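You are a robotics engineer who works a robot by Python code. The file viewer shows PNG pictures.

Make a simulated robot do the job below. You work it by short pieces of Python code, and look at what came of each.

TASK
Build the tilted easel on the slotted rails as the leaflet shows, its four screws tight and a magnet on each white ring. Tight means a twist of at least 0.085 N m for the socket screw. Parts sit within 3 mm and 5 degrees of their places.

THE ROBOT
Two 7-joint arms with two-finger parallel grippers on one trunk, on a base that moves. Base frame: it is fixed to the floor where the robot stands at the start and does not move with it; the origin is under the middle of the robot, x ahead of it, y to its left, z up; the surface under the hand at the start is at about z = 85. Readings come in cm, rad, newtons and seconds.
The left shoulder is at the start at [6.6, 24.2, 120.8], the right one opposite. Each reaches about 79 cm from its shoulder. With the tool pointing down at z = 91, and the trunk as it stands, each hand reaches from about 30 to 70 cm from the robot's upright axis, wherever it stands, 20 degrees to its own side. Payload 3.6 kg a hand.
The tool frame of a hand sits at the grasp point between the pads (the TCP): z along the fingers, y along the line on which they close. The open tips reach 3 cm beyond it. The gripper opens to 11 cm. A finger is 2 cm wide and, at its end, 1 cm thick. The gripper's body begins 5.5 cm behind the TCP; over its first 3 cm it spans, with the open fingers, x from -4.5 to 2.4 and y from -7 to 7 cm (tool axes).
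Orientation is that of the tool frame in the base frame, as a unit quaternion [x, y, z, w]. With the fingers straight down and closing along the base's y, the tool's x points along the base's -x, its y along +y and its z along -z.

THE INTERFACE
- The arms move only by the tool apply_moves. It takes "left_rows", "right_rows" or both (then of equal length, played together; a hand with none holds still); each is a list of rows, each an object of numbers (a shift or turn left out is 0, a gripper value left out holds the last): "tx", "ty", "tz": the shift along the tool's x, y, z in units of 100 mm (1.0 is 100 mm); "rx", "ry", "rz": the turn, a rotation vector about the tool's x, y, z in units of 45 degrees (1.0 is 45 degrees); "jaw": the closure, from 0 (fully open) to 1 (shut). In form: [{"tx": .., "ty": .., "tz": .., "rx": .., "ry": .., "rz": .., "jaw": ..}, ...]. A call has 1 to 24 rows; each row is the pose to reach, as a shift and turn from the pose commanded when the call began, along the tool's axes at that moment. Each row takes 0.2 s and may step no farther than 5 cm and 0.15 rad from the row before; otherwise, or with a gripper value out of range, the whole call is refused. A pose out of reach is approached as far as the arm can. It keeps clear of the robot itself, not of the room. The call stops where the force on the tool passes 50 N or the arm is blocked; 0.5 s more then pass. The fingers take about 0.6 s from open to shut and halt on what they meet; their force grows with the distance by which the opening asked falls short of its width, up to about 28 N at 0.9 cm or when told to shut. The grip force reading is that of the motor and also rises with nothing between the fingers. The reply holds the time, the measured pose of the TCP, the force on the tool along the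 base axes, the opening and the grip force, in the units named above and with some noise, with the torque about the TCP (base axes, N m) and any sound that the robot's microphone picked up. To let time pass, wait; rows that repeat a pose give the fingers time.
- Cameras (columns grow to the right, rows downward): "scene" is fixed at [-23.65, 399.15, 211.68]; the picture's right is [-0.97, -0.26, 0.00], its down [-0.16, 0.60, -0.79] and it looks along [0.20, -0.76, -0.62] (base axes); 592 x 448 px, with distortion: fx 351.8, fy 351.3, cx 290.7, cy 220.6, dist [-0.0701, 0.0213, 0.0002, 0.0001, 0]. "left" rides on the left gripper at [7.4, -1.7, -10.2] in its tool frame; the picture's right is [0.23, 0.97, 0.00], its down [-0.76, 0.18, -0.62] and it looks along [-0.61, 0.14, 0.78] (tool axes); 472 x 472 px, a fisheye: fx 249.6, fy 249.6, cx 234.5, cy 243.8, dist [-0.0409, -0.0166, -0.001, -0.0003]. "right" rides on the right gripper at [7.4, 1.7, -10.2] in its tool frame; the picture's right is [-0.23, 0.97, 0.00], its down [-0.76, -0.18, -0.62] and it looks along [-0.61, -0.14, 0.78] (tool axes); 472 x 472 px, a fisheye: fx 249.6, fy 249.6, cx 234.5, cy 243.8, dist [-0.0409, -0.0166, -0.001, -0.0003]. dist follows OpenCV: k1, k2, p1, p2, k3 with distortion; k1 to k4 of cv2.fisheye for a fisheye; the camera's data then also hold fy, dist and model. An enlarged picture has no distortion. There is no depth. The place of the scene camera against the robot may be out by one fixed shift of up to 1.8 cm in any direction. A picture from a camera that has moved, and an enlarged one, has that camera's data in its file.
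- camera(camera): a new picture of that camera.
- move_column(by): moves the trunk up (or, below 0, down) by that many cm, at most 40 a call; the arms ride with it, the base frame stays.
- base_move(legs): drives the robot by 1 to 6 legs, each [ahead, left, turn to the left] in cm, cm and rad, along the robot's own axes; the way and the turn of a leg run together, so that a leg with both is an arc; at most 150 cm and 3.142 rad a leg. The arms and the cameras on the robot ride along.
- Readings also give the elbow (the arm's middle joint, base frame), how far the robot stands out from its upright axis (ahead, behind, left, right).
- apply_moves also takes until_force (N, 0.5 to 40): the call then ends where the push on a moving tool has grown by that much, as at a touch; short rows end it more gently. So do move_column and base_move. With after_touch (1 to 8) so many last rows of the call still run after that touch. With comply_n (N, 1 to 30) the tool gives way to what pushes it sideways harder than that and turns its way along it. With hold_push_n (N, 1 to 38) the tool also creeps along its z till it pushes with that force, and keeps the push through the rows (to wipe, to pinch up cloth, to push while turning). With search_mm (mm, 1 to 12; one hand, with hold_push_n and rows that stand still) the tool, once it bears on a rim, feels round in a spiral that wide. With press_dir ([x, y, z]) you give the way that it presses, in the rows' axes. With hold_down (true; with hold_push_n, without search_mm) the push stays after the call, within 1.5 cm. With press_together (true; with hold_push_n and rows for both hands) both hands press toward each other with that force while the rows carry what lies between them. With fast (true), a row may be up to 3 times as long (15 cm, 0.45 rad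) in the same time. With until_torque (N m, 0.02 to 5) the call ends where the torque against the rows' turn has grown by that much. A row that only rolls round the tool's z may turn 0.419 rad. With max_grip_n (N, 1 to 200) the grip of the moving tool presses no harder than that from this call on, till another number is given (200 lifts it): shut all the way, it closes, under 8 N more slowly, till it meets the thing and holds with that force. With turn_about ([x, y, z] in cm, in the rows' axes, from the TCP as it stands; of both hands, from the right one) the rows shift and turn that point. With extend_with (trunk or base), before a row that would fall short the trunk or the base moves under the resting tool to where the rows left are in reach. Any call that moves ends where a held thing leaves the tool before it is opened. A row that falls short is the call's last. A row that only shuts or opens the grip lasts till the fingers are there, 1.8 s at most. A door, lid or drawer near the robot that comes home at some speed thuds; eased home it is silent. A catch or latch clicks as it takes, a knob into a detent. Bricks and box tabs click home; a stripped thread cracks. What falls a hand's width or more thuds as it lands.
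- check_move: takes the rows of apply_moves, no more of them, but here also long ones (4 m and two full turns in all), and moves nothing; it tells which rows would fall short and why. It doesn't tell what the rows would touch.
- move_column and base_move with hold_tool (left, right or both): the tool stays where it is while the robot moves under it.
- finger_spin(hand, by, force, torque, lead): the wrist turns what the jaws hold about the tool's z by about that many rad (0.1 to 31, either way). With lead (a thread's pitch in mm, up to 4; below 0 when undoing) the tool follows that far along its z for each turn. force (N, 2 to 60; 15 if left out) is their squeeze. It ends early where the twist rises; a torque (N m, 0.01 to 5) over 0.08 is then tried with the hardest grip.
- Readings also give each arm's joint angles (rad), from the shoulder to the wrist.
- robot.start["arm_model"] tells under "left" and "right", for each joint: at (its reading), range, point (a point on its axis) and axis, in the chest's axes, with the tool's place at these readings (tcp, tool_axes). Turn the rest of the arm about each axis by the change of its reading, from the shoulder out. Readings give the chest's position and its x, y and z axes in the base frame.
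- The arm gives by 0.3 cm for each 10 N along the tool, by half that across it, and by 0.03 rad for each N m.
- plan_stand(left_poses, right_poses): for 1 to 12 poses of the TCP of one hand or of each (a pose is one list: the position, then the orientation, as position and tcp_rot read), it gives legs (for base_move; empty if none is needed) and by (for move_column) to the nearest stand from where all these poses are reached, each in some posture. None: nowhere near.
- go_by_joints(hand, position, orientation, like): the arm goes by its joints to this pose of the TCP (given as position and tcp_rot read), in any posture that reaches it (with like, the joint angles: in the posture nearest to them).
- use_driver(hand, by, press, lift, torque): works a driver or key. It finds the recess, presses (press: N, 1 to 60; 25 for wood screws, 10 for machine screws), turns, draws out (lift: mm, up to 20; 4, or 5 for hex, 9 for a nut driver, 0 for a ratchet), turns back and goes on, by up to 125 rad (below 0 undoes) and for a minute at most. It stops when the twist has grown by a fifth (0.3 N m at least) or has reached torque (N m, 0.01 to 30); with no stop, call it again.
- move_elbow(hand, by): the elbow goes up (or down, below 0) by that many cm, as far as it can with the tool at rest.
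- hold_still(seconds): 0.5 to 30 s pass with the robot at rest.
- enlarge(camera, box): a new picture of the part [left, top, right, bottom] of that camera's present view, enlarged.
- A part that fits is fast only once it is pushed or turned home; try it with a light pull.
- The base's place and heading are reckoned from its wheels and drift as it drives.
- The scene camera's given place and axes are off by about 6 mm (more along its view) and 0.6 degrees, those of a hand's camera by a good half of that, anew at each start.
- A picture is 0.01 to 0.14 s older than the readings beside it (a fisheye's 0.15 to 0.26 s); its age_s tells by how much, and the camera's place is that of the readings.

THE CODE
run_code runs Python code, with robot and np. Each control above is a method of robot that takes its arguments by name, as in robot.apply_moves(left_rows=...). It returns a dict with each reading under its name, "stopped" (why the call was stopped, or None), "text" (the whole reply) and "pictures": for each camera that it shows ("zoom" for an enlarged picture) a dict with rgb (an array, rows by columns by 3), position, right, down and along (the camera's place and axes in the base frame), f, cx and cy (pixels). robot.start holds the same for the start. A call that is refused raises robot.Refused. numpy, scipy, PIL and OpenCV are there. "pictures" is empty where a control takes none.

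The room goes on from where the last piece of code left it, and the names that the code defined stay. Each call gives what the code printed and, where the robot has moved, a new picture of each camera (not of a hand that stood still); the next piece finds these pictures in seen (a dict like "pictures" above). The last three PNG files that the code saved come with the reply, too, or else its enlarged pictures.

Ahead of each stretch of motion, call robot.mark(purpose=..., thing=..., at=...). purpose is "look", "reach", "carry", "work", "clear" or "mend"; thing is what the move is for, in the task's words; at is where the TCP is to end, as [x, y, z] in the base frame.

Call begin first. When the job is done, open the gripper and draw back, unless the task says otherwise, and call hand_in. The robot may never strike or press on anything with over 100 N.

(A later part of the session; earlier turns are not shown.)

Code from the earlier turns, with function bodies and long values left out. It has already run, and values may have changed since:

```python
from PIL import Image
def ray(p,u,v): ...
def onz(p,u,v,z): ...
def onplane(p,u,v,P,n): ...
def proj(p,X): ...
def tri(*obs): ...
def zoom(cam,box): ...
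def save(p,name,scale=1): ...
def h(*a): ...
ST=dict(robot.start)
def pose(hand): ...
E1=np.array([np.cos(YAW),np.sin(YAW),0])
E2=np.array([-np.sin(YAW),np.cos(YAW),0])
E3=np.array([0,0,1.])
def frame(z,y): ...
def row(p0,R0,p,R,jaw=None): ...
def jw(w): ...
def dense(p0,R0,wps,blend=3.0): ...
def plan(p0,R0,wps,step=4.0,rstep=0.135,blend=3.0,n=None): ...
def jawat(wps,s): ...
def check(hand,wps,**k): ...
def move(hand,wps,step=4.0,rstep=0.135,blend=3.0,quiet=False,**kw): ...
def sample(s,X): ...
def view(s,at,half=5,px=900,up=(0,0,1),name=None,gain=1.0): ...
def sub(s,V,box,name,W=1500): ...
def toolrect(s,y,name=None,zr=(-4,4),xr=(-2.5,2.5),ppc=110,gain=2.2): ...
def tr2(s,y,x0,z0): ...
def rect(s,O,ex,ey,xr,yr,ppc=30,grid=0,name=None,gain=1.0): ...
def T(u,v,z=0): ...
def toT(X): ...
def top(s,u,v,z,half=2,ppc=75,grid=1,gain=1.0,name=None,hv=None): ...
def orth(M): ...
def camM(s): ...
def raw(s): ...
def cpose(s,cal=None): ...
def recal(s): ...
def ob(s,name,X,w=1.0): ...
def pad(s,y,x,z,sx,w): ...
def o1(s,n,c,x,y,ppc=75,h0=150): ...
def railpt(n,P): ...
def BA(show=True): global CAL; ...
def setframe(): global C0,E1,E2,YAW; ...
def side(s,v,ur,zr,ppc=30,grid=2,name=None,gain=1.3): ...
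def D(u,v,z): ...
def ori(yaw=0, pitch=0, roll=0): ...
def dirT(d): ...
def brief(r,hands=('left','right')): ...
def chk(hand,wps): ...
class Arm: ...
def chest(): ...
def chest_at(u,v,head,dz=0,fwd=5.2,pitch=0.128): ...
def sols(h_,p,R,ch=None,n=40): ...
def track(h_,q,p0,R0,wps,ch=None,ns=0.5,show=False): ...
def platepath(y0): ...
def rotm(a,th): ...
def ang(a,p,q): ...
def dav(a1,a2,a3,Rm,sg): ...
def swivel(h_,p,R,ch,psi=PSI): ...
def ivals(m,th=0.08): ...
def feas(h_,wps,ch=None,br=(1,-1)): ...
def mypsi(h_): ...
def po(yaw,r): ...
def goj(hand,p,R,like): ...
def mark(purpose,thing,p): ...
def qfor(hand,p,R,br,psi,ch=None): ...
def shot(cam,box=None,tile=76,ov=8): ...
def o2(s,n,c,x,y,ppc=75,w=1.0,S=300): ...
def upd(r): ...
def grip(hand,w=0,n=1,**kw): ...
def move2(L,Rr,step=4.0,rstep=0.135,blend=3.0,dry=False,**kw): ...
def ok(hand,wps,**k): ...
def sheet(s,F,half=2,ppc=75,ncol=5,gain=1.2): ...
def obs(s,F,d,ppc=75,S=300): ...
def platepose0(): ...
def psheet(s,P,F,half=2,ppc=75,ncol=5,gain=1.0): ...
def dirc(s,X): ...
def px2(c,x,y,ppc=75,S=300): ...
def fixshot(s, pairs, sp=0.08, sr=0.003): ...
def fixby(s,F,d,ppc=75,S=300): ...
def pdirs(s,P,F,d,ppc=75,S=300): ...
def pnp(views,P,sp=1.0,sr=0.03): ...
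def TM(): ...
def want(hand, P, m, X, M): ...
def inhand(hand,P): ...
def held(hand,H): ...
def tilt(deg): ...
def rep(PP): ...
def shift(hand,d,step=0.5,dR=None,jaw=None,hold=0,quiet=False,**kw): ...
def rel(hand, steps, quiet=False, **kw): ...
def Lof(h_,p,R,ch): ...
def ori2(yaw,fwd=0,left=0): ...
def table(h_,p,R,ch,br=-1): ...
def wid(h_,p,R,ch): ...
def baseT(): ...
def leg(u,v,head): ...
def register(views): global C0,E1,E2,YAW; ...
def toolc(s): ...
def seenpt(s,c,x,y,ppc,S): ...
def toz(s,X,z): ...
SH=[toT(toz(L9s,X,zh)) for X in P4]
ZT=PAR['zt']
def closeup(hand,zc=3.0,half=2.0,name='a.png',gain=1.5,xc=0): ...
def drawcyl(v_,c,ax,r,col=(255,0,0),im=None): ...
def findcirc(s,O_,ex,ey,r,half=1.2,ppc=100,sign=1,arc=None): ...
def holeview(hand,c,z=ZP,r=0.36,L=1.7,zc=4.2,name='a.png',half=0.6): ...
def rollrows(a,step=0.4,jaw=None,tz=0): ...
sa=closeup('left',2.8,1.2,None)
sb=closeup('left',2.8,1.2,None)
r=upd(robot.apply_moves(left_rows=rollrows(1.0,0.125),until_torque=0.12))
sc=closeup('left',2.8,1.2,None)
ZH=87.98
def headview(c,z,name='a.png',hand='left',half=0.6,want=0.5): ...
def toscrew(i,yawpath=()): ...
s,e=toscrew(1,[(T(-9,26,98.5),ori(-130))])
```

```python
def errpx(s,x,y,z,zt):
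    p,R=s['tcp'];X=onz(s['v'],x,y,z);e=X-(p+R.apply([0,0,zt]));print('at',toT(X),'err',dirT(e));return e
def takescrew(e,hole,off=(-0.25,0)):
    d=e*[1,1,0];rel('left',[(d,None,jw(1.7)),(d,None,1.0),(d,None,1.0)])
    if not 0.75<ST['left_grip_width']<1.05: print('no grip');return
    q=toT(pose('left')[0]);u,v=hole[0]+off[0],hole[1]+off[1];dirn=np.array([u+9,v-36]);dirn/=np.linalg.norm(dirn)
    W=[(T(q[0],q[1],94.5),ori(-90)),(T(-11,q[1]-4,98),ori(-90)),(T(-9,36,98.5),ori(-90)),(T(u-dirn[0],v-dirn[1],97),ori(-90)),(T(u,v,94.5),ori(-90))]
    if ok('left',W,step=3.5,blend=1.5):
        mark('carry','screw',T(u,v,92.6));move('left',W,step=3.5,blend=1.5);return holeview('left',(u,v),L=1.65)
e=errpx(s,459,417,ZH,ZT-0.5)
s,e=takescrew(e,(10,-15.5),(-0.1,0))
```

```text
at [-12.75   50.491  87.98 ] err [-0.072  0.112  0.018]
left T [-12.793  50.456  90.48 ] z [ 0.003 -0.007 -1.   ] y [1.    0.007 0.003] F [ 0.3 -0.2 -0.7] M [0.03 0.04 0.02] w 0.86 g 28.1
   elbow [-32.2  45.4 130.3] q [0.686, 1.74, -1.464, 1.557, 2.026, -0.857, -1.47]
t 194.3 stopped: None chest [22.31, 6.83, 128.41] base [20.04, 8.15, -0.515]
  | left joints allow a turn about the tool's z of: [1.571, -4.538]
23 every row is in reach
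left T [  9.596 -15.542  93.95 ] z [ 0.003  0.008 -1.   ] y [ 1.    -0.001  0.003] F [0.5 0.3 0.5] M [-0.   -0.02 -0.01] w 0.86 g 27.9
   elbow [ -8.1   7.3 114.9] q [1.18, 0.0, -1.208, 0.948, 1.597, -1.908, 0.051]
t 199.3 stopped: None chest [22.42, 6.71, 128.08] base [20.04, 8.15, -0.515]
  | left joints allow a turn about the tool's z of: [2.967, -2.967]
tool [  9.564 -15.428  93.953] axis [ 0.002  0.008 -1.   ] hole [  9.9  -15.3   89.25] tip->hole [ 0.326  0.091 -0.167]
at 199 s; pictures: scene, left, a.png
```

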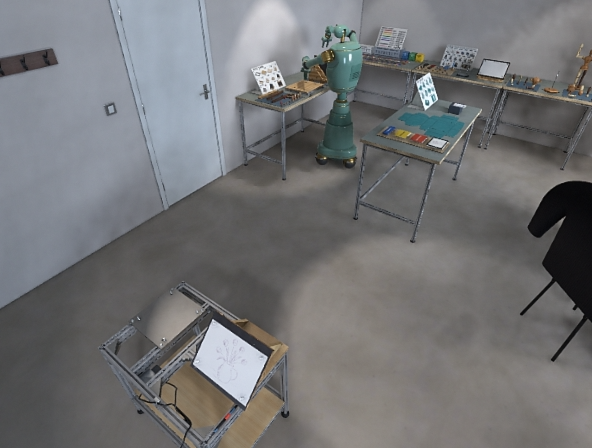

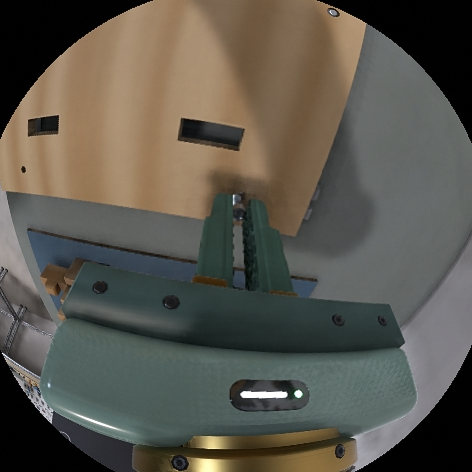

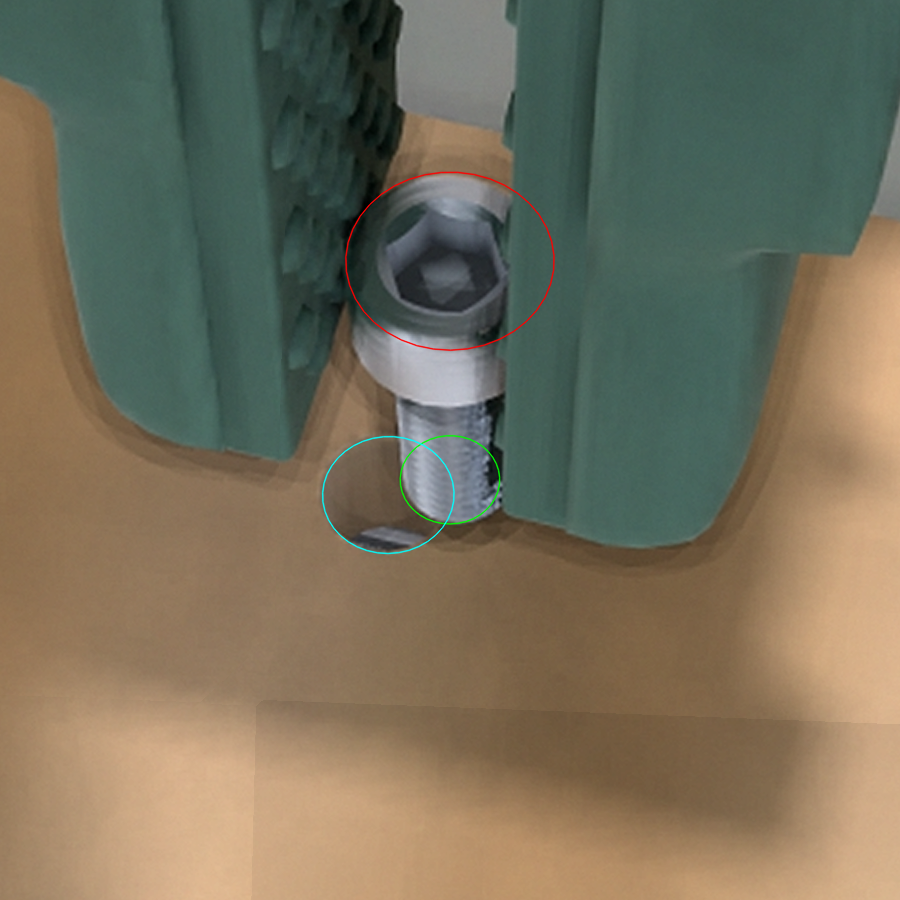

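```python
d=D(0.35,0.09,0.03);r=rel('left',[(d*0.6,),(d,)],quiet=True)
s,e=holeview('left',(9.9,-15.3),L=1.65,half=0.3)
```

```text
tool [  9.869 -15.348  94.142] axis [ 0.004  0.007 -1.   ] hole [  9.5  -15.02  89.25] tip->hole [-0.385  0.295 -0.356]
at 200 s; pictures: scene, left, a.png
```

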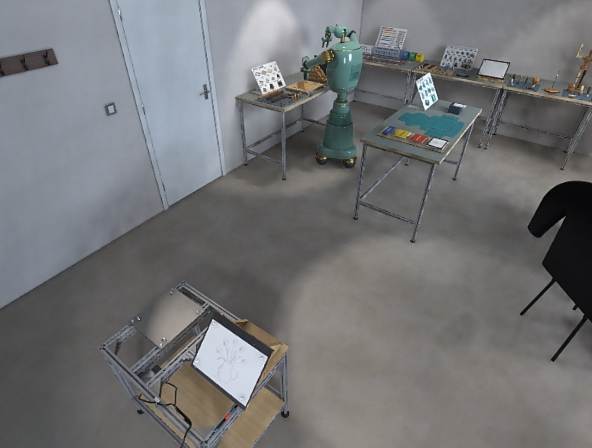

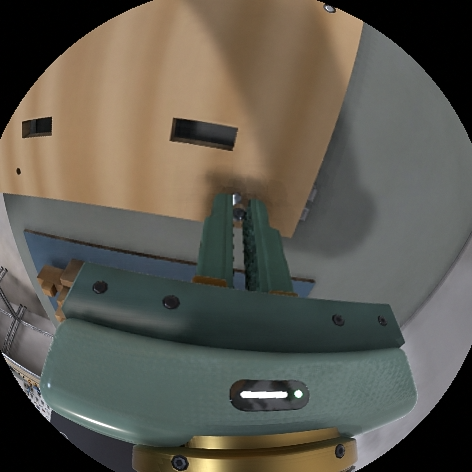

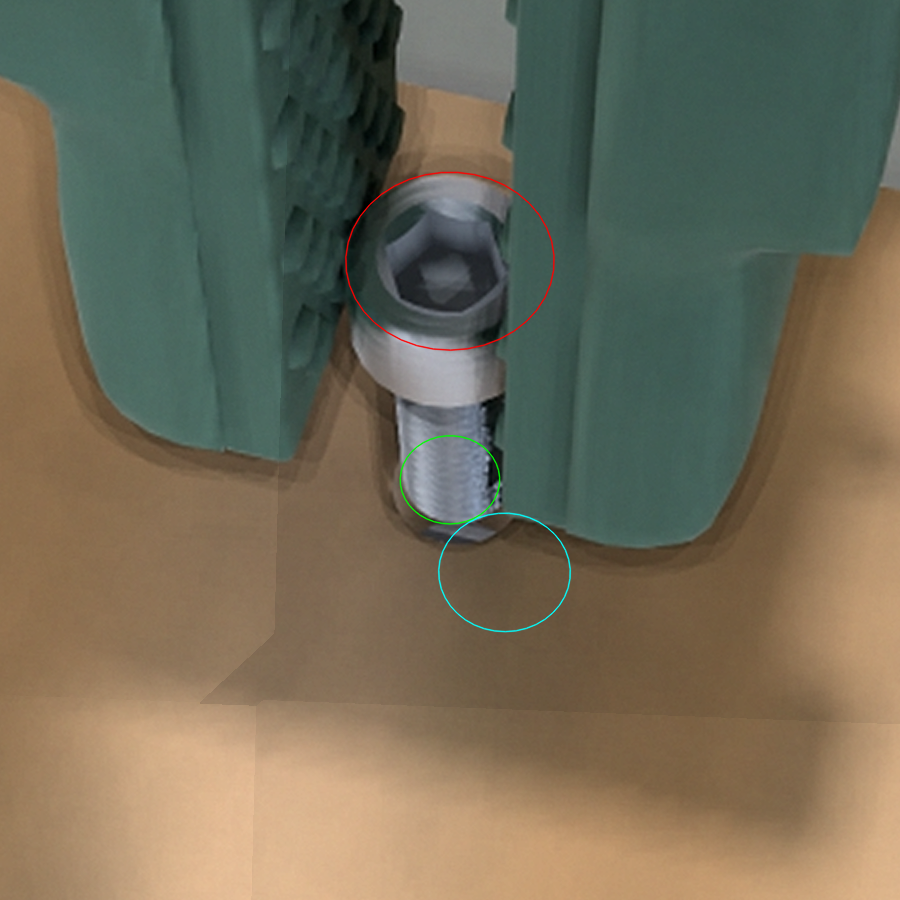

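```python
def insert(du,dv,depth=2.3):
    z0=pose('left')[0][2]
    r=rel('left',[(D(du,dv,-z),) for z in np.arange(0.1,depth,0.2)],until_force=4);print('went',z0-pose('left')[0][2]);return r
r=insert(0,-0.07)
s=closeup('left',3.4,2.0)
```

```text
left T [  9.859 -15.389  92.45 ] z [-0.005  0.003 -1.   ] y [ 1.    -0.003 -0.005] F [-3.2  0.2 -0.1] M [-0.02  0.12  0.  ] w 0.85 g 28.4
   elbow [ -8.3   6.7 114.3] q [1.166, -0.024, -1.206, 0.873, 1.559, -1.852, -0.017]
t 202.7 stopped: stopped in row 11 (left hand): the force on the tool changed by as much as was asked; the commanded pose now lies on the row's line, as far along as the tool got chest [22.31, 6.76, 128.15] base [20.04, 8.15, -0.515]
  | left joints allow a turn about the tool's z of: [2.967, -2.967]
  | stopped in row 11 (left hand): the force on the tool changed by as much as was asked; the commanded pose now lies on the row's line, as far along as the tool got
went 1.6799999999999926
at 203 s; pictures: scene, left, a.png
```

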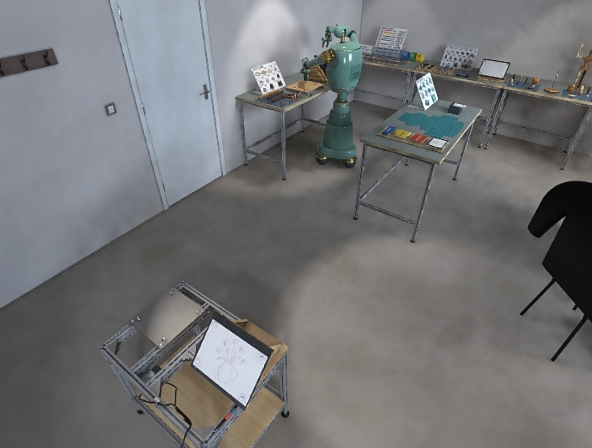

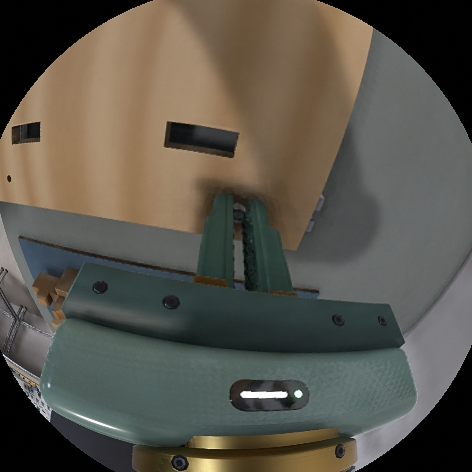

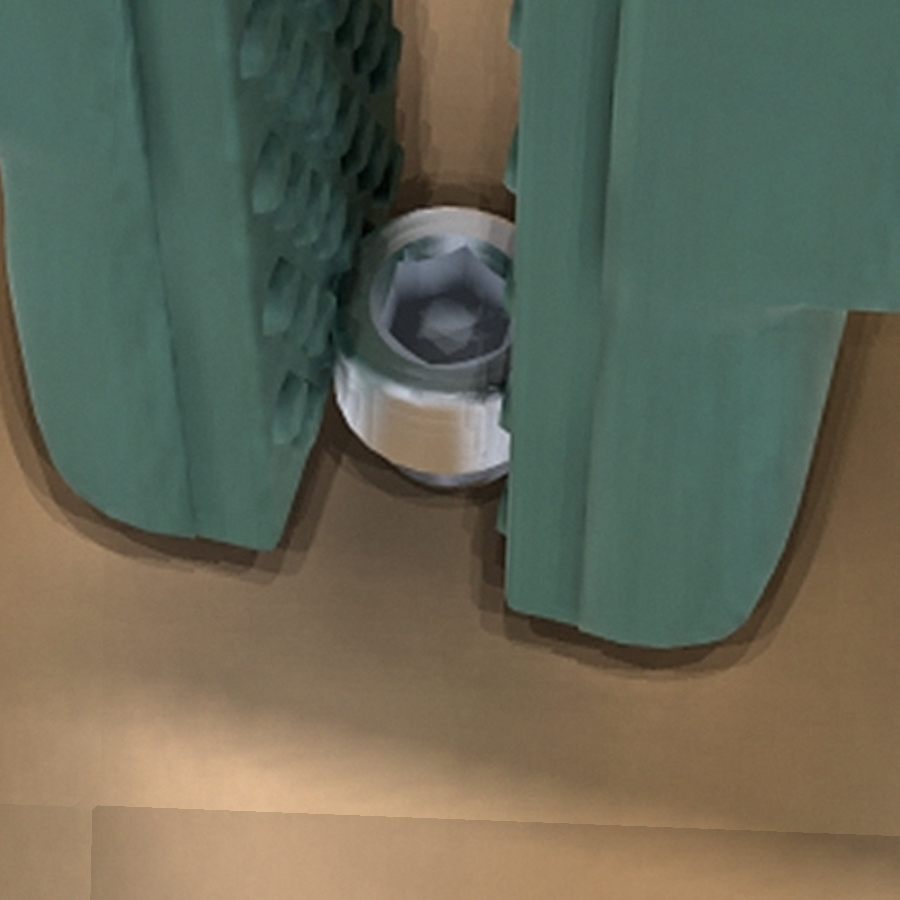

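```python
def hexpic():
    s=closeup('left',2.5,0.9,None);return np.array(Image.fromarray(s['v']['rgb']).resize((300,300),Image.LANCZOS))
def roll(a,dz=0,d=None,pre=(),post=(),step=0.393,**kw):
    p0,R0=pose('left');n=int(np.ceil(abs(a)/step-1e-6));t=R0.inv().apply(np.zeros(3) if d is None else d)/10
    rows=[dict(jaw=float(j)) for j in pre]+[dict(rz=float(a*i/n/(np.pi/4)),tx=float(t[0]*i/n),ty=float(t[1]*i/n),tz=float((t[2]+dz/10)*i/n)) for i in range(1,n+1)]
    rows+=[dict(rows[-1],jaw=float(j)) for j in post]
    r=upd(robot.apply_moves(left_rows=rows,**kw));p,R=pose('left')
    print('roll %.2f'%a,toT(p).round(2),'F',dirT(np.array(ST['left_wrist_force'])).round(1),'Mz',ST['left_torque'][2],'w',ST['left_grip_width'],'q7',ST['left_joint angles'][6],'t',r['time_s'],r['stopped']);return r
def strokes(n,first=None,up=0.045,A=4.712,pics=None):
    pics=[] if pics is None else pics
    for i in range(n):
        if i==0 and first is not None: a=first
        else:
            a=A;r=roll(-A,-up,pre=[jw(1.8)],post=[1.0])
            if r['stopped']: break
        b=hexpic();r=roll(a,a/(2*np.pi)*0.1);pics.append(np.vstack([b,hexpic()]))
        if r['stopped'] or np.linalg.norm(ST['left_wrist_force'])>12: break
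    save(np.hstack(pics),'a.png');return pics
mark('work','screw',T(9.85,-15.4,92.3))
rel('left',[(D(-0.05,0,0),)],quiet=True)
pics=strokes(3,first=2.36)
```

```text
roll 2.36 [  9.85 -15.36  92.41] F [-5.2  0.8 -0.8] Mz -0.01 w 0.85 q7 -2.375 t 204.9 None
roll -4.71 [ 10.04 -15.59  92.43] F [-2.8  1.6  0.9] Mz 0.0 w 0.89 q7 2.328 t 209.6 None
roll 4.71 [  9.85 -15.48  92.48] F [-4.1  1.8  0.2] Mz 0.0 w 0.85 q7 -2.393 t 212.5 None
roll -4.71 [ 10.01 -15.49  92.51] F [-1.5  1.8 -0.6] Mz 0.04 w 0.85 q7 2.323 t 217.1 None
roll 4.71 [  9.77 -15.54  92.48] F [-4.5  1.6  2.1] Mz 0.0 w 0.85 q7 -2.386 t 220.0 None
at 220 s; pictures: scene, left, a.png
```

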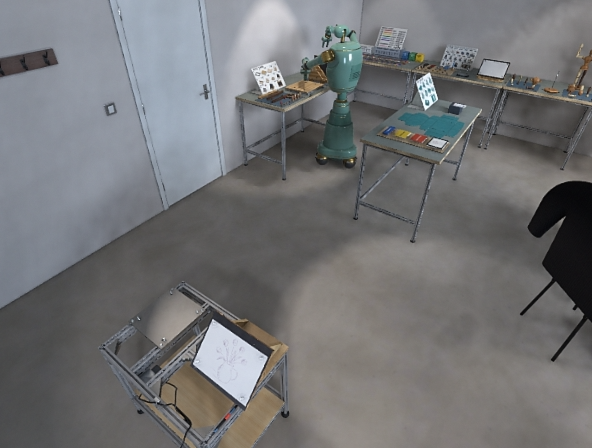

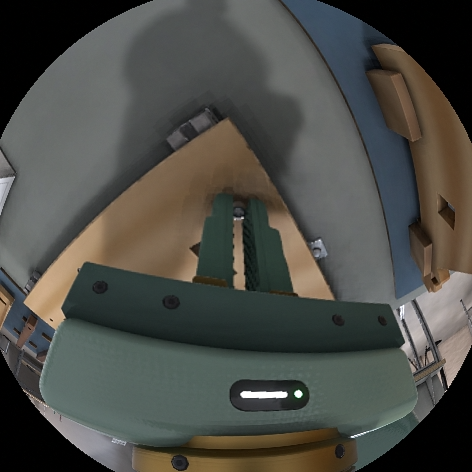

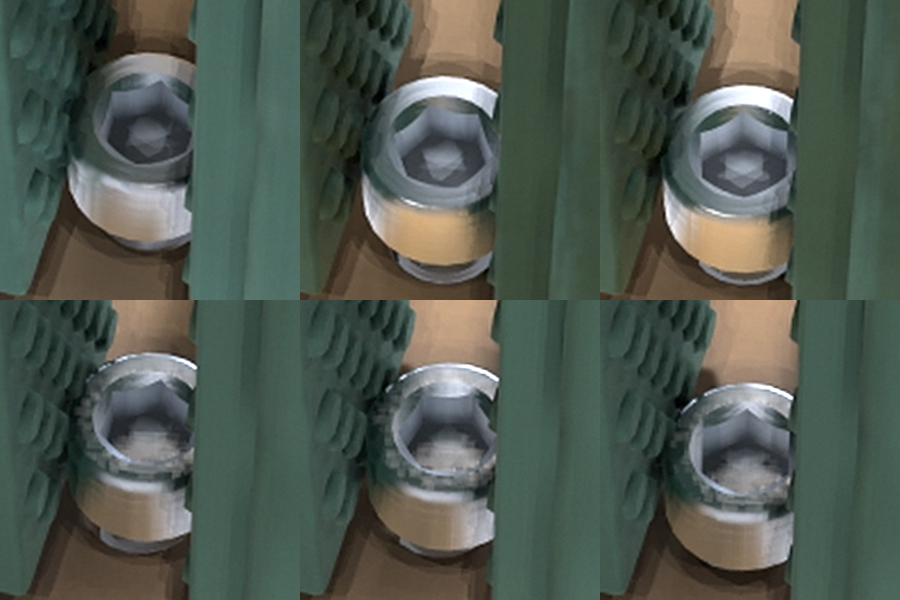

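```python
def strokes(n,first=None,up=0.03,A=4.712,pics=None):
    pics=[] if pics is None else pics
    for i in range(n):
        if i==0 and first is not None: a=first
        else:
            F=np.array(ST['left_wrist_force'])*[1,1,0];d=np.clip(F*0.018,-0.1,0.1) if np.linalg.norm(F)>2 else None
            a=A;r=roll(-A,-up,d,pre=[jw(1.8)],post=[1.0])
            if r['stopped']: break
        b=hexpic();r=roll(a,a/(2*np.pi)*0.1);pics.append(np.vstack([b,hexpic()]))
        if r['stopped'] or np.linalg.norm(ST['left_wrist_force'])>12: break
    save(np.hstack(pics),'a.png');return pics
pics=strokes(4,up=0.02)
```

```text
roll -4.71 [  9.74 -15.39  92.55] F [-0.   0.3  0.3] Mz -0.01 w 0.9 q7 2.327 t 224.7 None
roll 4.71 [  9.72 -15.43  92.29] F [-0.8 -0.4  1.4] Mz -0.03 w 0.84 q7 -2.377 t 227.5 None
roll -4.71 [  9.9  -15.37  92.27] F [-1.4  0.4 -1.1] Mz 0.03 w 0.85 q7 2.318 t 231.3 None
roll 4.71 [  9.69 -15.46  92.38] F [-0.4  0.3  0.3] Mz 0.0 w 0.86 q7 -2.381 t 234.1 None
roll -4.71 [  9.88 -15.47  92.3 ] F [ 0.9 -1.7  0.5] Mz 0.01 w 0.86 q7 2.321 t 237.9 None
roll 4.71 [  9.88 -15.57  92.24] F [-1.4 -0.3  2.3] Mz 0.07 w 0.87 q7 -2.389 t 241.1 None
roll -4.71 [  9.74 -15.49  92.35] F [ 1.2 -1.2  2.1] Mz 0.0 w 0.91 q7 2.328 t 244.6 None
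roll 4.71 [  9.82 -15.52  92.28] F [ 0.5 -1.5 -0.4] Mz -0.02 w 0.9 q7 -2.386 t 247.4 None
at 247 s; pictures: scene, a.png
```

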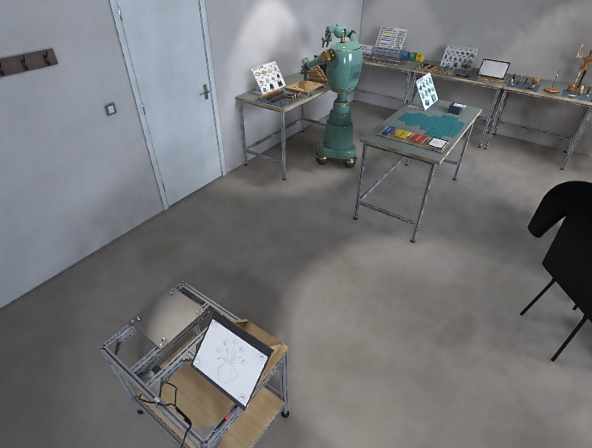

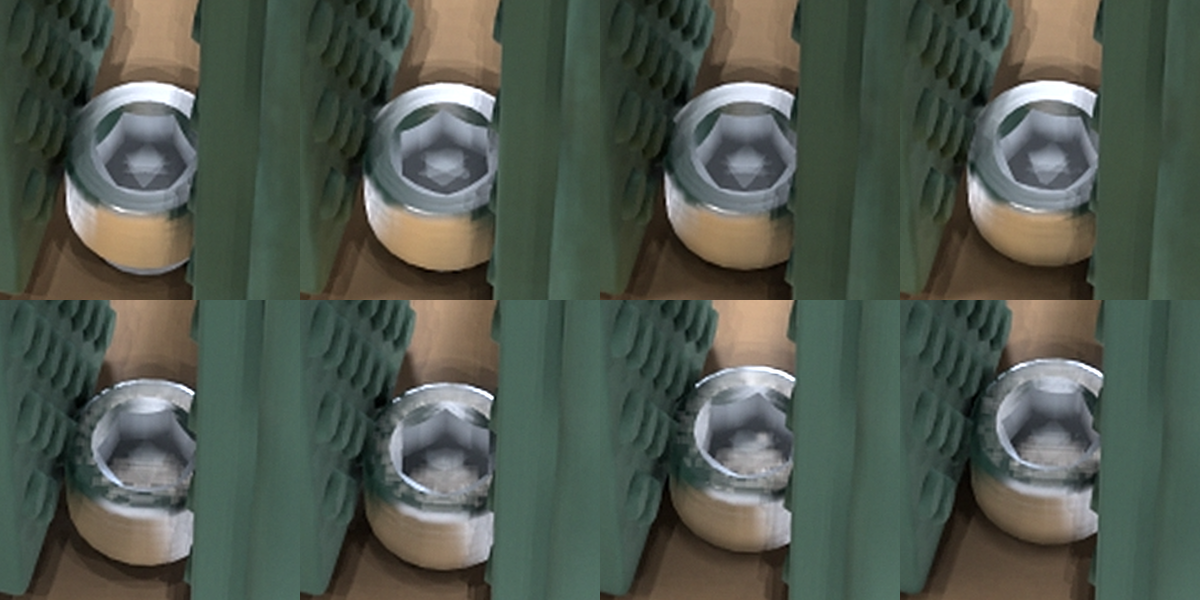

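```python
def headview(c,z,name='a.png',hand='left',half=0.6,want=0.5):
    s=closeup(hand,2.8,2.0,name=None);p,R=s['tcp']
    im=drawcyl(s['v'],p+R.apply([0,0,ZT-want]),E3,0.48,(255,0,0));save(im,name);print('tool',toT(p));return s,None
def toscrew(i,yawpath=()):
    p0,R0=pose('left');q=toT(p0);u,v=SH[i][:2]
    mark('clear','screw',T(q[0],q[1],97));grip('left',2.4)
    W=[(T(q[0],q[1],95.5),R0)]+list(yawpath)+[(T(-10,min(v-6,44),98.5),ori(-90)),(T(u,v-0.5,96),ori(-90)),(T(u,v,92.2),ori(-90))]
    if ok('left',W,blend=1.5):
        mark('reach','screw',T(u,v,90.4));r=move('left',W,blend=1.5,quiet=True)
        d=T(u,v+0.05,90.42)-pose('left')[0];dR=(ori(-90)*pose('left')[1].inv()).as_rotvec();rel('left',[(d*[1,1,0.4],dR),(d*[1,1,0.8],dR),(d,dR)]);return headview((u,v),ZH)
s,e=toscrew(2,[(T(4,2,99),ori(-190)),(T(-4,24,99),ori(-125))])
```

```text
left T [  9.803 -15.496  92.26 ] z [ 0.     0.002 -1.   ] y [-0.712 -0.702 -0.002] F [-0.2 -0.7  0.1] M [0.01 0.01 0.04] w 2.38 g 0.2
   elbow [ -8.7   6.7 113.7] q [1.129, -0.037, -1.131, 0.874, 1.494, -1.883, -2.386]
t 248.2 stopped: None chest [22.35, 6.73, 128.14] base [20.04, 8.15, -0.515]
  | left joints allow a turn about the tool's z of: [0.524, -5.411]
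24 every row is in reach
left T [-12.644  54.919  90.5  ] z [ 0.001  0.004 -1.   ] y [1.    0.002 0.001] F [-0.4  0.1 -1. ] M [ 0.01  0.04 -0.04] w 2.38 g 0.1
   elbow [-31.7  45.3 129.2] q [0.75, 1.705, -1.518, 1.374, 2.164, -0.916, -1.653]
t 254.5 stopped: None chest [22.44, 6.94, 128.2] base [20.04, 8.15, -0.515]
  | left joints allow a turn about the tool's z of: [1.396, -4.712]
tool [-12.59   54.874  90.445]
at 254 s; pictures: scene, left, a.png
```

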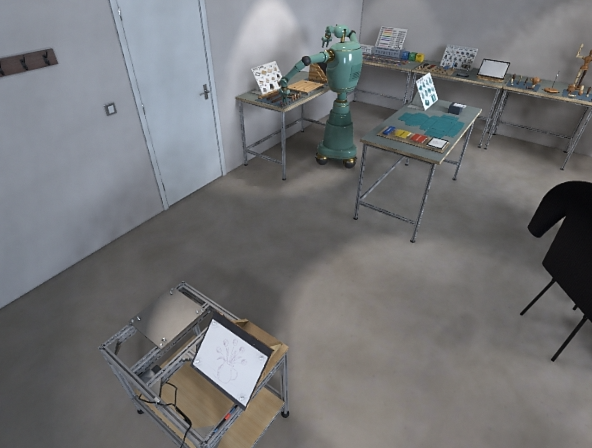

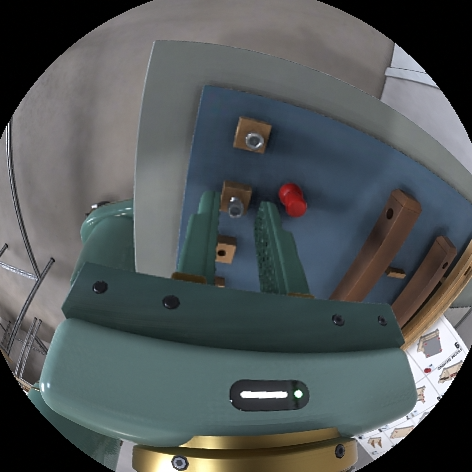

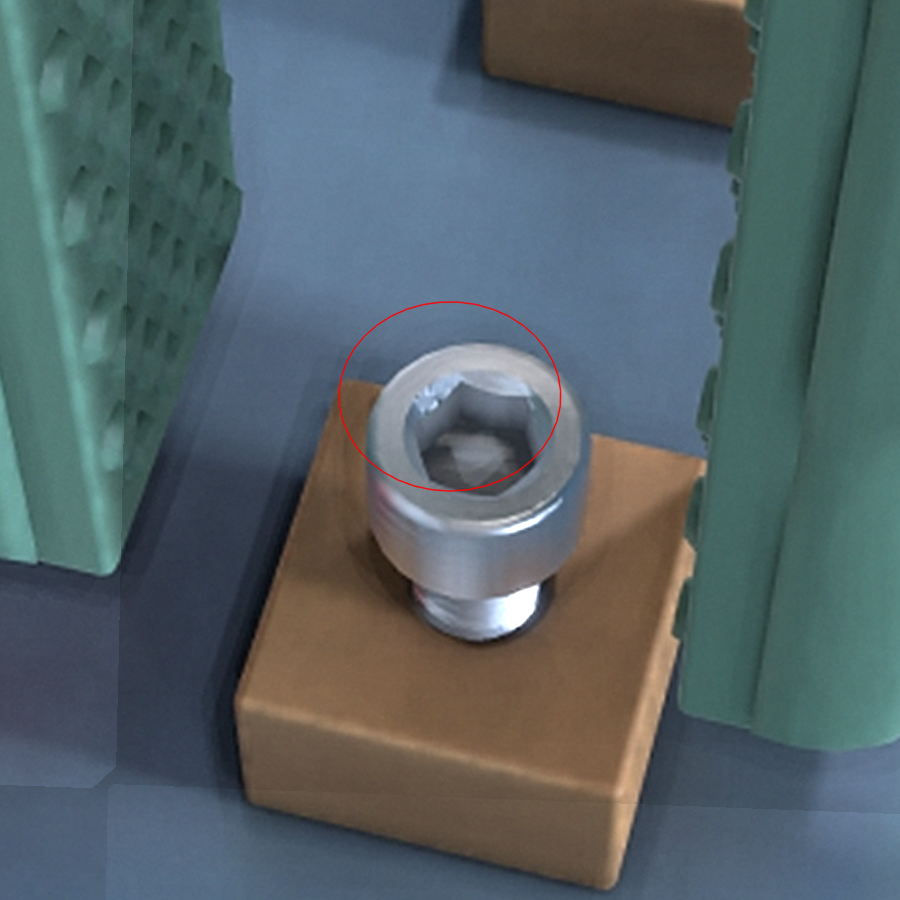

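```python
def takescrew(e,hole,off=(-0.1,0)):
    d=e*[1,1,1];rel('left',[(d,None,jw(1.7)),(d,None,1.0),(d,None,1.0)])
    if not 0.75<ST['left_grip_width']<1.05: print('no grip');return
    q=toT(pose('left')[0]);u,v=hole[0]+off[0],hole[1]+off[1];dirn=np.array([u+9,v-36]);dirn/=np.linalg.norm(dirn)
    W=[(T(q[0],q[1],94.5),ori(-90)),(T(-11,q[1]-4,98),ori(-90)),(T(-9,36,98.5),ori(-90)),(T(u-dirn[0],v-dirn[1],97.3),ori(-90)),(T(u,v,95.0),ori(-90))]
    if ok('left',W,step=3.5,blend=1.5):
        mark('carry','screw',T(u,v,92.6));move('left',W,step=3.5,blend=1.5);return holeview('left',(u,v),L=1.65)
e=errpx(s,476,435,ZH,ZT-0.5)
s,e=takescrew(e,(10,15.5))
```

```text
at [-12.74   54.983  87.98 ] err [-0.144  0.093 -0.129]
left T [-12.766  55.043  90.37 ] z [ 0.002 -0.001 -1.   ] y [ 1.    -0.001  0.002] F [-0.8  0.2  1. ] M [0.03 0.   0.  ] w 0.89 g 27.7
   elbow [-31.7  45.3 129.2] q [0.75, 1.705, -1.527, 1.365, 2.18, -0.911, -1.674]
t 255.6 stopped: None chest [22.42, 6.94, 128.2] base [20.04, 8.15, -0.515]
  | left joints allow a turn about the tool's z of: [1.222, -4.712]
17 every row is in reach
left T [ 9.698 15.411 94.78 ] z [ 0.002 -0.001 -1.   ] y [ 1.    -0.001  0.002] F [ 0.2 -0.6 -0.1] M [ 0.    0.   -0.03] w 0.89 g 28.0
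   elbow [-13.1  33.  115.9] q [1.028, 0.841, -1.098, 1.522, 1.765, -1.864, -0.239]
t 259.5 stopped: None chest [22.43, 6.94, 128.21] base [20.04, 8.15, -0.515]
  | left joints allow a turn about the tool's z of: [2.793, -3.316]
tool [ 9.803 15.412 94.799] axis [ 0.002  0.001 -1.   ] hole [ 9.73 15.54 89.25] tip->hole [-0.083  0.125 -1.013]
at 259 s; pictures: scene, left, a.png
```

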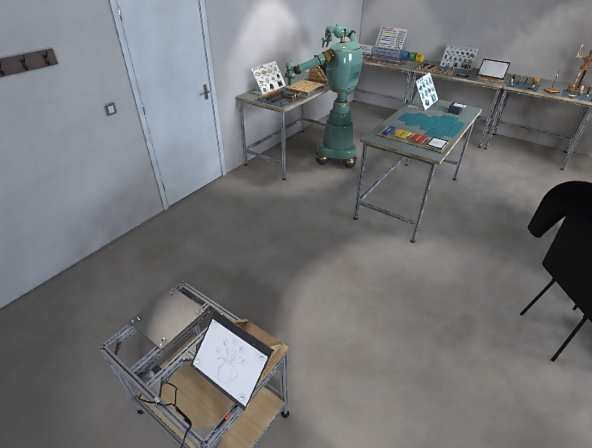

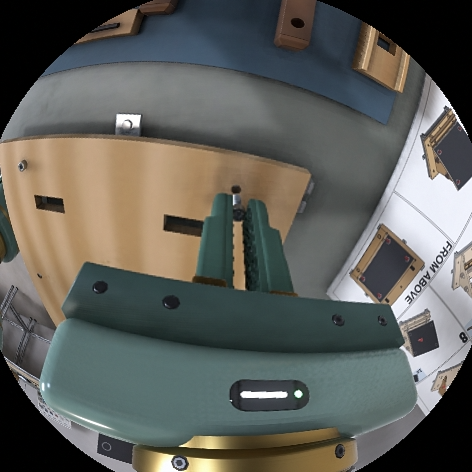

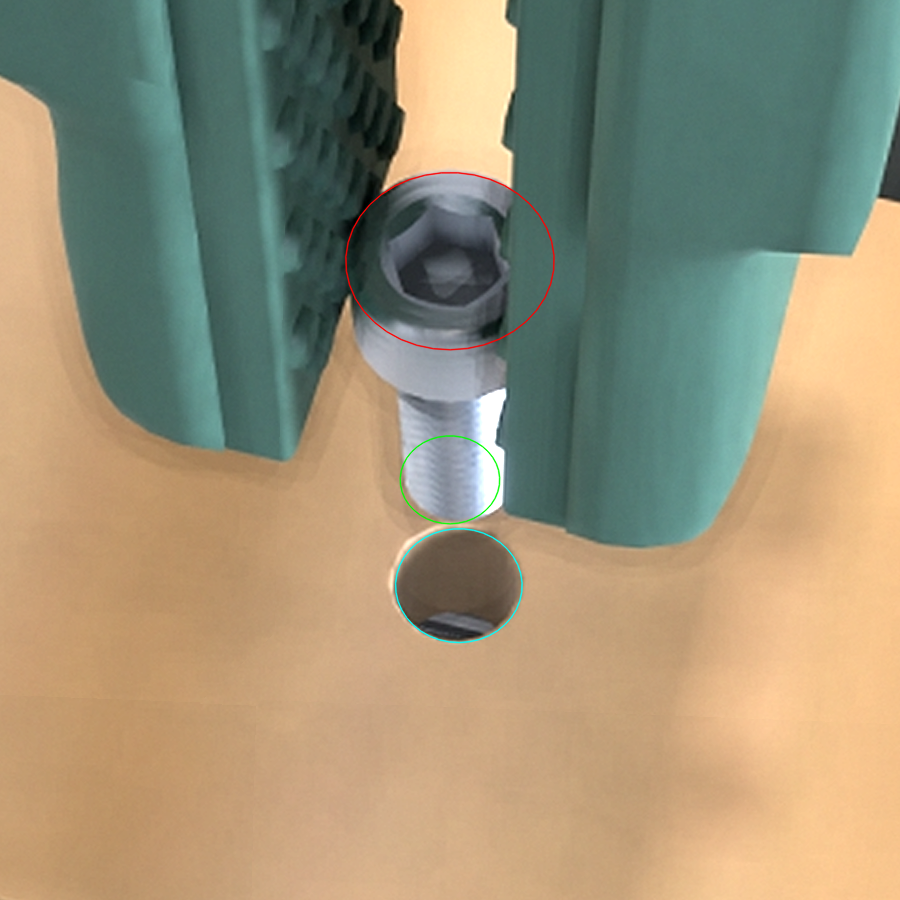

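```python
def insrun(du,dv,gap):
    z0=pose('left')[0][2]
    r=rel('left',[(D(du,dv,-z),) for z in np.concatenate([[0.1,gap*0.5],np.arange(gap-0.2,gap+1.9,0.2)])],until_force=4);went=z0-pose('left')[0][2];print('went',went)
    if went<gap+0.9: closeup('left',3.8,2.2);return
    mark('work','screw',pose('left')[0]-0.25*E3)
    return strokes(6,first=ST['left_joint angles'][6]+2.38,up=0.035)
pics=insrun(-0.06,0.13,1.0)
```

```text
left T [ 9.792 15.532 92.55 ] z [ 0.002 -0.001 -1.   ] y [ 1.    -0.001  0.002] F [-2.   0.8  2. ] M [ 0.02  0.04 -0.02] w 0.89 g 28.1
   elbow [-13.5  32.2 115.1] q [0.99, 0.822, -1.096, 1.482, 1.71, -1.806, -0.288]
t 262.6 stopped: stopped in row 13 (left hand): the force on the tool changed by as much as was asked; the commanded pose now lies on the row's line, as far along as the tool got chest [22.4, 6.93, 128.21] base [20.04, 8.15, -0.515]
  | left joints allow a turn about the tool's z of: [2.618, -3.316]
  | stopped in row 13 (left hand): the force on the tool changed by as much as was asked; the commanded pose now lies on the row's line, as far along as the tool got
went 2.230000000000004
roll 2.09 [ 9.81 15.51 92.52] F [-0.8  0.3  1.1] Mz -0.04 w 0.89 q7 -2.375 t 264.3 None
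roll -4.71 [ 9.81 15.58 92.49] F [-0.6 -0.4  0.3] Mz 0.01 w 0.85 q7 2.32 t 268.0 None
roll 4.71 [ 9.75 15.53 92.4 ] F [-4.  -1.3  0.5] Mz 0.02 w 0.85 q7 -2.381 t 271.0 None
roll -4.71 [ 9.67 15.45 92.54] F [-0.3  0.2 -1.5] Mz 0.0 w 0.92 q7 2.327 t 274.7 None
roll 4.71 [ 9.75 15.36 92.32] F [2.6 0.2 1.8] Mz 0.0 w 0.91 q7 -2.375 t 277.5 None
roll -4.71 [ 9.75 15.38 92.5 ] F [0.9 0.  1.3] Mz 0.04 w 0.88 q7 2.32 t 281.3 None
roll 4.71 [ 9.74 15.48 92.4 ] F [-0.9  0.1  1.5] Mz 0.02 w 0.84 q7 -2.379 t 284.2 None
roll -4.71 [ 9.78 15.5  92.41] F [ 0.4 -0.   0.8] Mz 0.0 w 0.86 q7 2.311 t 287.7 None
roll 4.71 [ 9.75 15.45 92.3 ] F [-1.9  0.4  1.3] Mz -0.03 w 0.87 q7 -2.377 t 290.5 None
roll -4.71 [ 9.75 15.43 92.35] F [-1.2 -0.5  2. ] Mz 0.0 w 0.87 q7 2.32 t 294.6 None
roll 4.71 [ 9.76 15.44 92.28] F [1.4 2.9 2. ] Mz 0.06 w 0.87 q7 -2.372 t 297.4 None
at 297 s; pictures: scene, left, a.png
```

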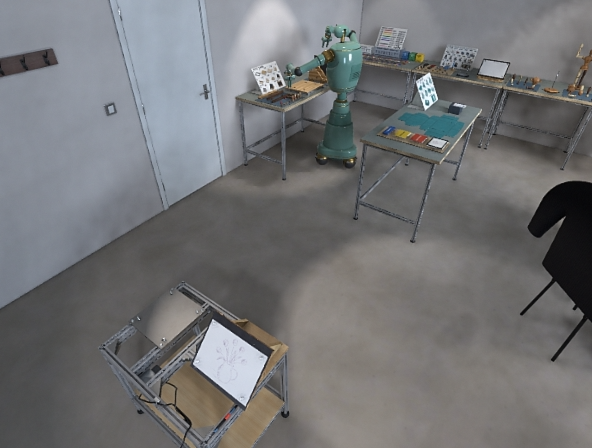

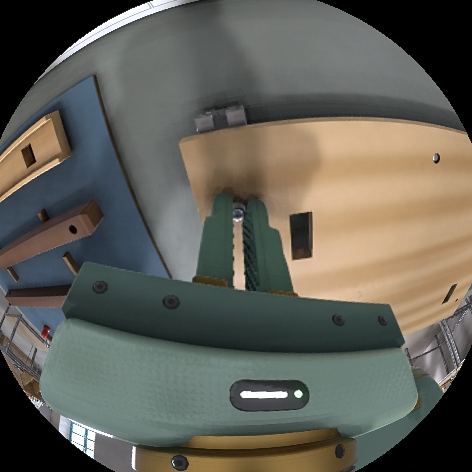

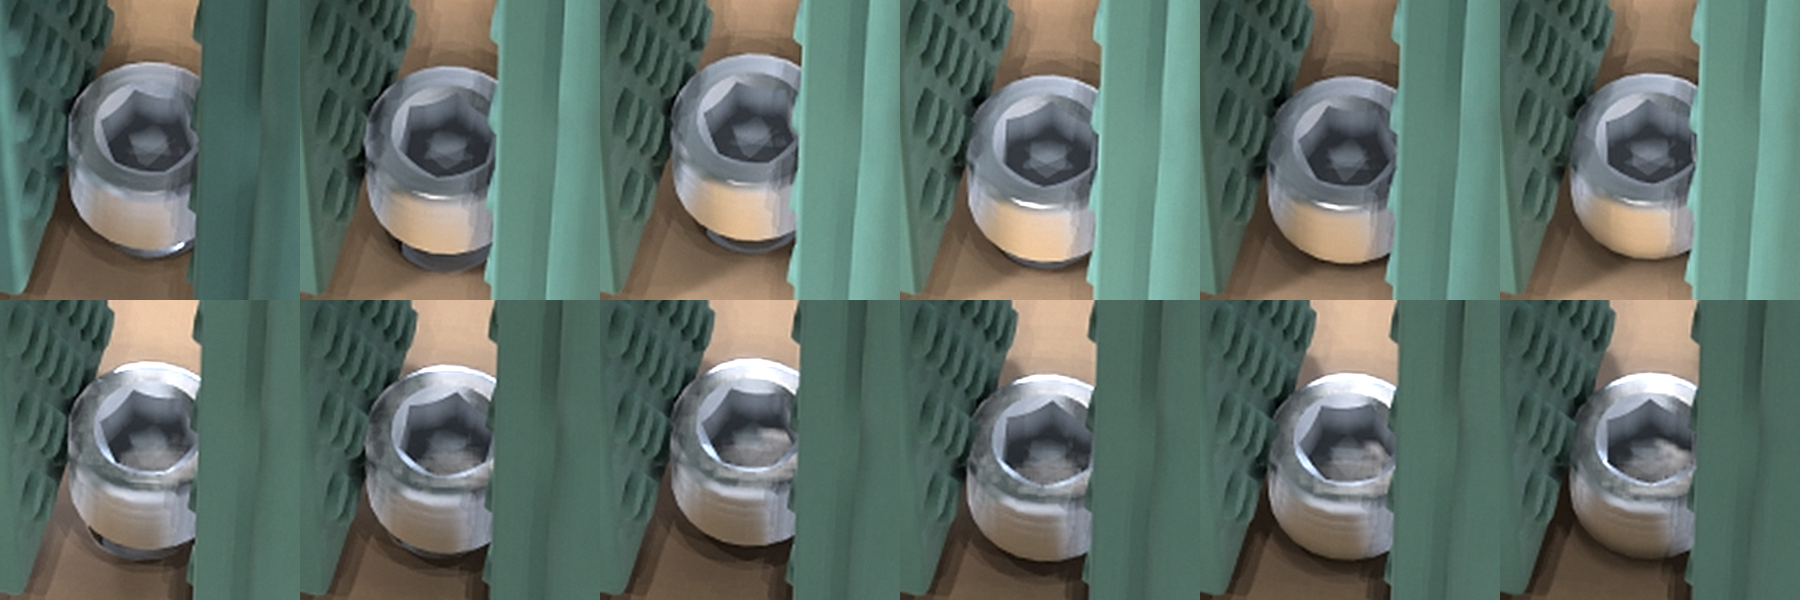

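```python
pics=strokes(1,up=0.06)
```

```text
roll -4.71 [ 9.83 15.57 92.31] F [1.8 0.6 1.7] Mz -0.01 w 0.86 q7 2.316 t 301.2 None
roll 4.71 [ 9.78 15.4  92.3 ] F [ 0.1 -2.8  0.4] Mz 0.02 w 0.82 q7 -2.372 t 304.6 None
at 305 s; pictures: scene, a.png
```

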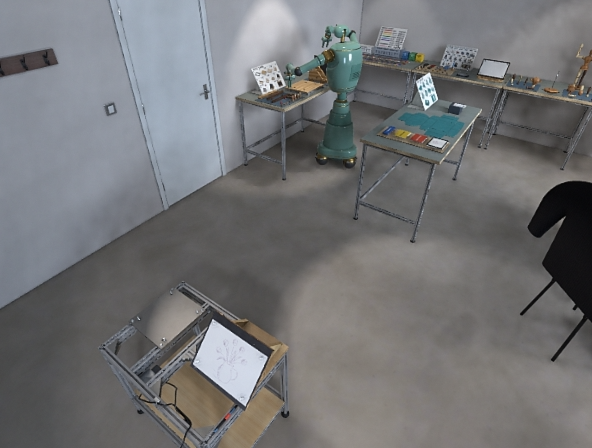

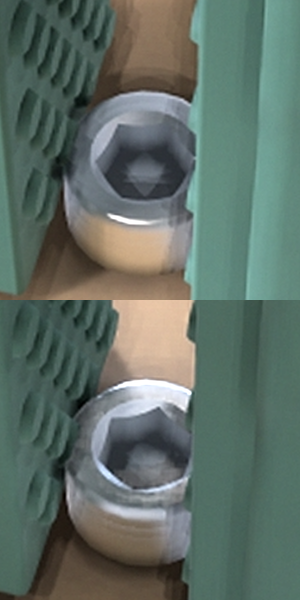

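```python
print(dirT(pose('left')[1].apply([0,1,0])))
s,e=toscrew(3,[(T(2,30,99),ori(-155))])
```

```text
[-0.493 -0.87  -0.001]
left T [ 9.723 15.431 92.31 ] z [-0.006  0.    -1.   ] y [-0.503 -0.864  0.003] F [ 0.3 -0.3 -0.2] M [-0.01 -0.   -0.02] w 2.42 g 0.1
   elbow [-14.   31.9 113.7] q [0.932, 0.798, -1.009, 1.477, 1.691, -1.866, -2.381]
t 305.8 stopped: None chest [22.44, 6.91, 128.2] base [20.04, 8.15, -0.515]
  | left joints allow a turn about the tool's z of: [0.524, -5.411]
22 every row is in reach
left T [-12.894  59.39   90.41 ] z [-0.003 -0.001 -1.   ] y [ 1.     0.002 -0.003] F [-0.9  0.1  0.4] M [-0.    0.01  0.02] w 2.42 g 0.0
   elbow [-30.1  45.3 127.8] q [0.67, 1.639, -1.466, 1.124, 2.37, -0.988, -1.876]
t 311.5 stopped: None chest [22.43, 6.94, 128.21] base [20.04, 8.15, -0.515]
  | left joints allow a turn about the tool's z of: [1.047, -4.887]
tool [-12.776  59.528  90.471]
at 312 s; pictures: scene, left, a.png
```

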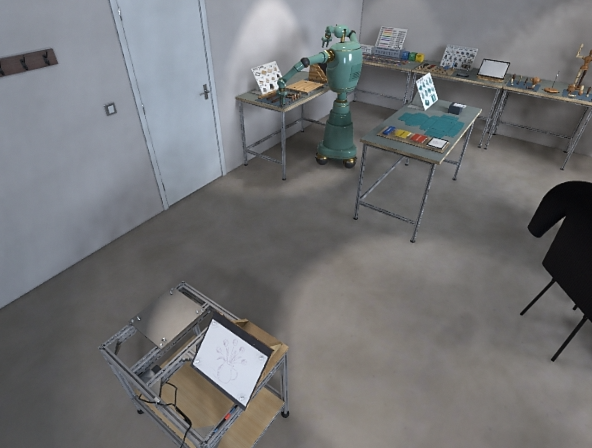

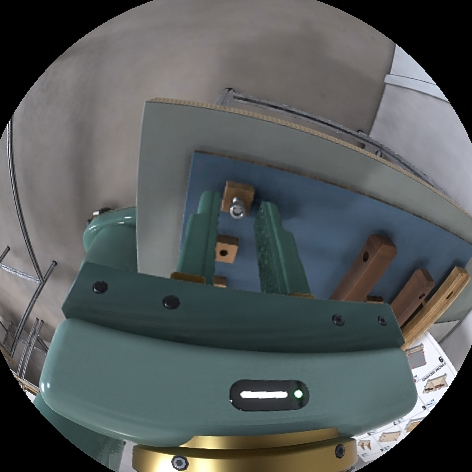

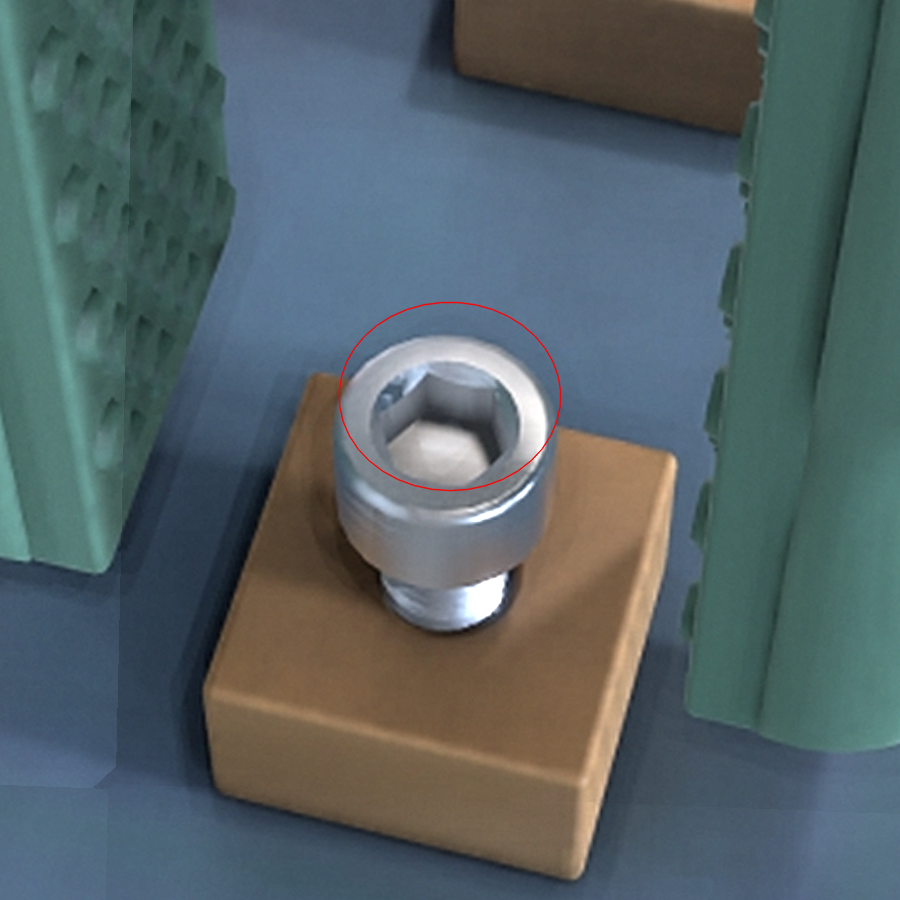

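```python
e=errpx(s,445,427,ZH,ZT-0.5)
d=e;rel('left',[(d,None,jw(1.7)),(d,None,1.0),(d,None,1.0)])
q=toT(pose('left')[0]);u,v=-10.1,-15.5
W=[(T(q[0],q[1],94.5),ori(-90)),(T(-11,q[1]-4,98),ori(-90)),(T(-6,34,99),ori(-90)),(T(-5,12,99),ori(-90)),(T(u+0.3,v+1,97.3),ori(-90)),(T(u,v,95.0),ori(-90))]
if 0.75<ST['left_grip_width']<1.05 and ok('left',W,step=3.8,blend=1.5):
    mark('carry','screw',T(u,v,92.6));move('left',W,step=3.8,blend=1.5);s,e=holeview('left',(u,v),L=1.65)
```

```text
at [-12.783  59.599  87.98 ] err [ 0.     0.073 -0.155]
left T [-12.8    59.565  90.39 ] z [-0.001 -0.002 -1.   ] y [ 1.     0.002 -0.001] F [-0.2 -0.3  2.2] M [ 0.02 -0.05  0.  ] w 0.9 g 27.5
   elbow [-30.2  45.2 127.6] q [0.668, 1.635, -1.468, 1.117, 2.374, -0.988, -1.883]
t 312.4 stopped: None chest [22.42, 6.92, 128.21] base [20.04, 8.15, -0.515]
  | left joints allow a turn about the tool's z of: [1.047, -4.887]
23 every row is in reach
left T [-10.314 -15.545  94.88 ] z [ 0.002 -0.004 -1.   ] y [1.    0.004 0.002] F [-0.8  0.7  0. ] M [ 0.03  0.01 -0.03] w 0.9 g 27.9
   elbow [ -9.4  13.2 110.9] q [1.049, 0.183, -1.417, 1.819, 1.745, -2.147, 0.864]
t 317.5 stopped: None chest [22.43, 6.93, 128.25] base [20.04, 8.15, -0.515]
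  | left joints allow a turn about the tool's z of: [4.014, -2.094]
tool [-10.17  -15.616  94.969] axis [ 0.004 -0.003 -1.   ] hole [-10.09 -15.59  89.25] tip->hole [ 0.061  0.039 -1.183]
at 317 s; pictures: scene, left, a.png
```

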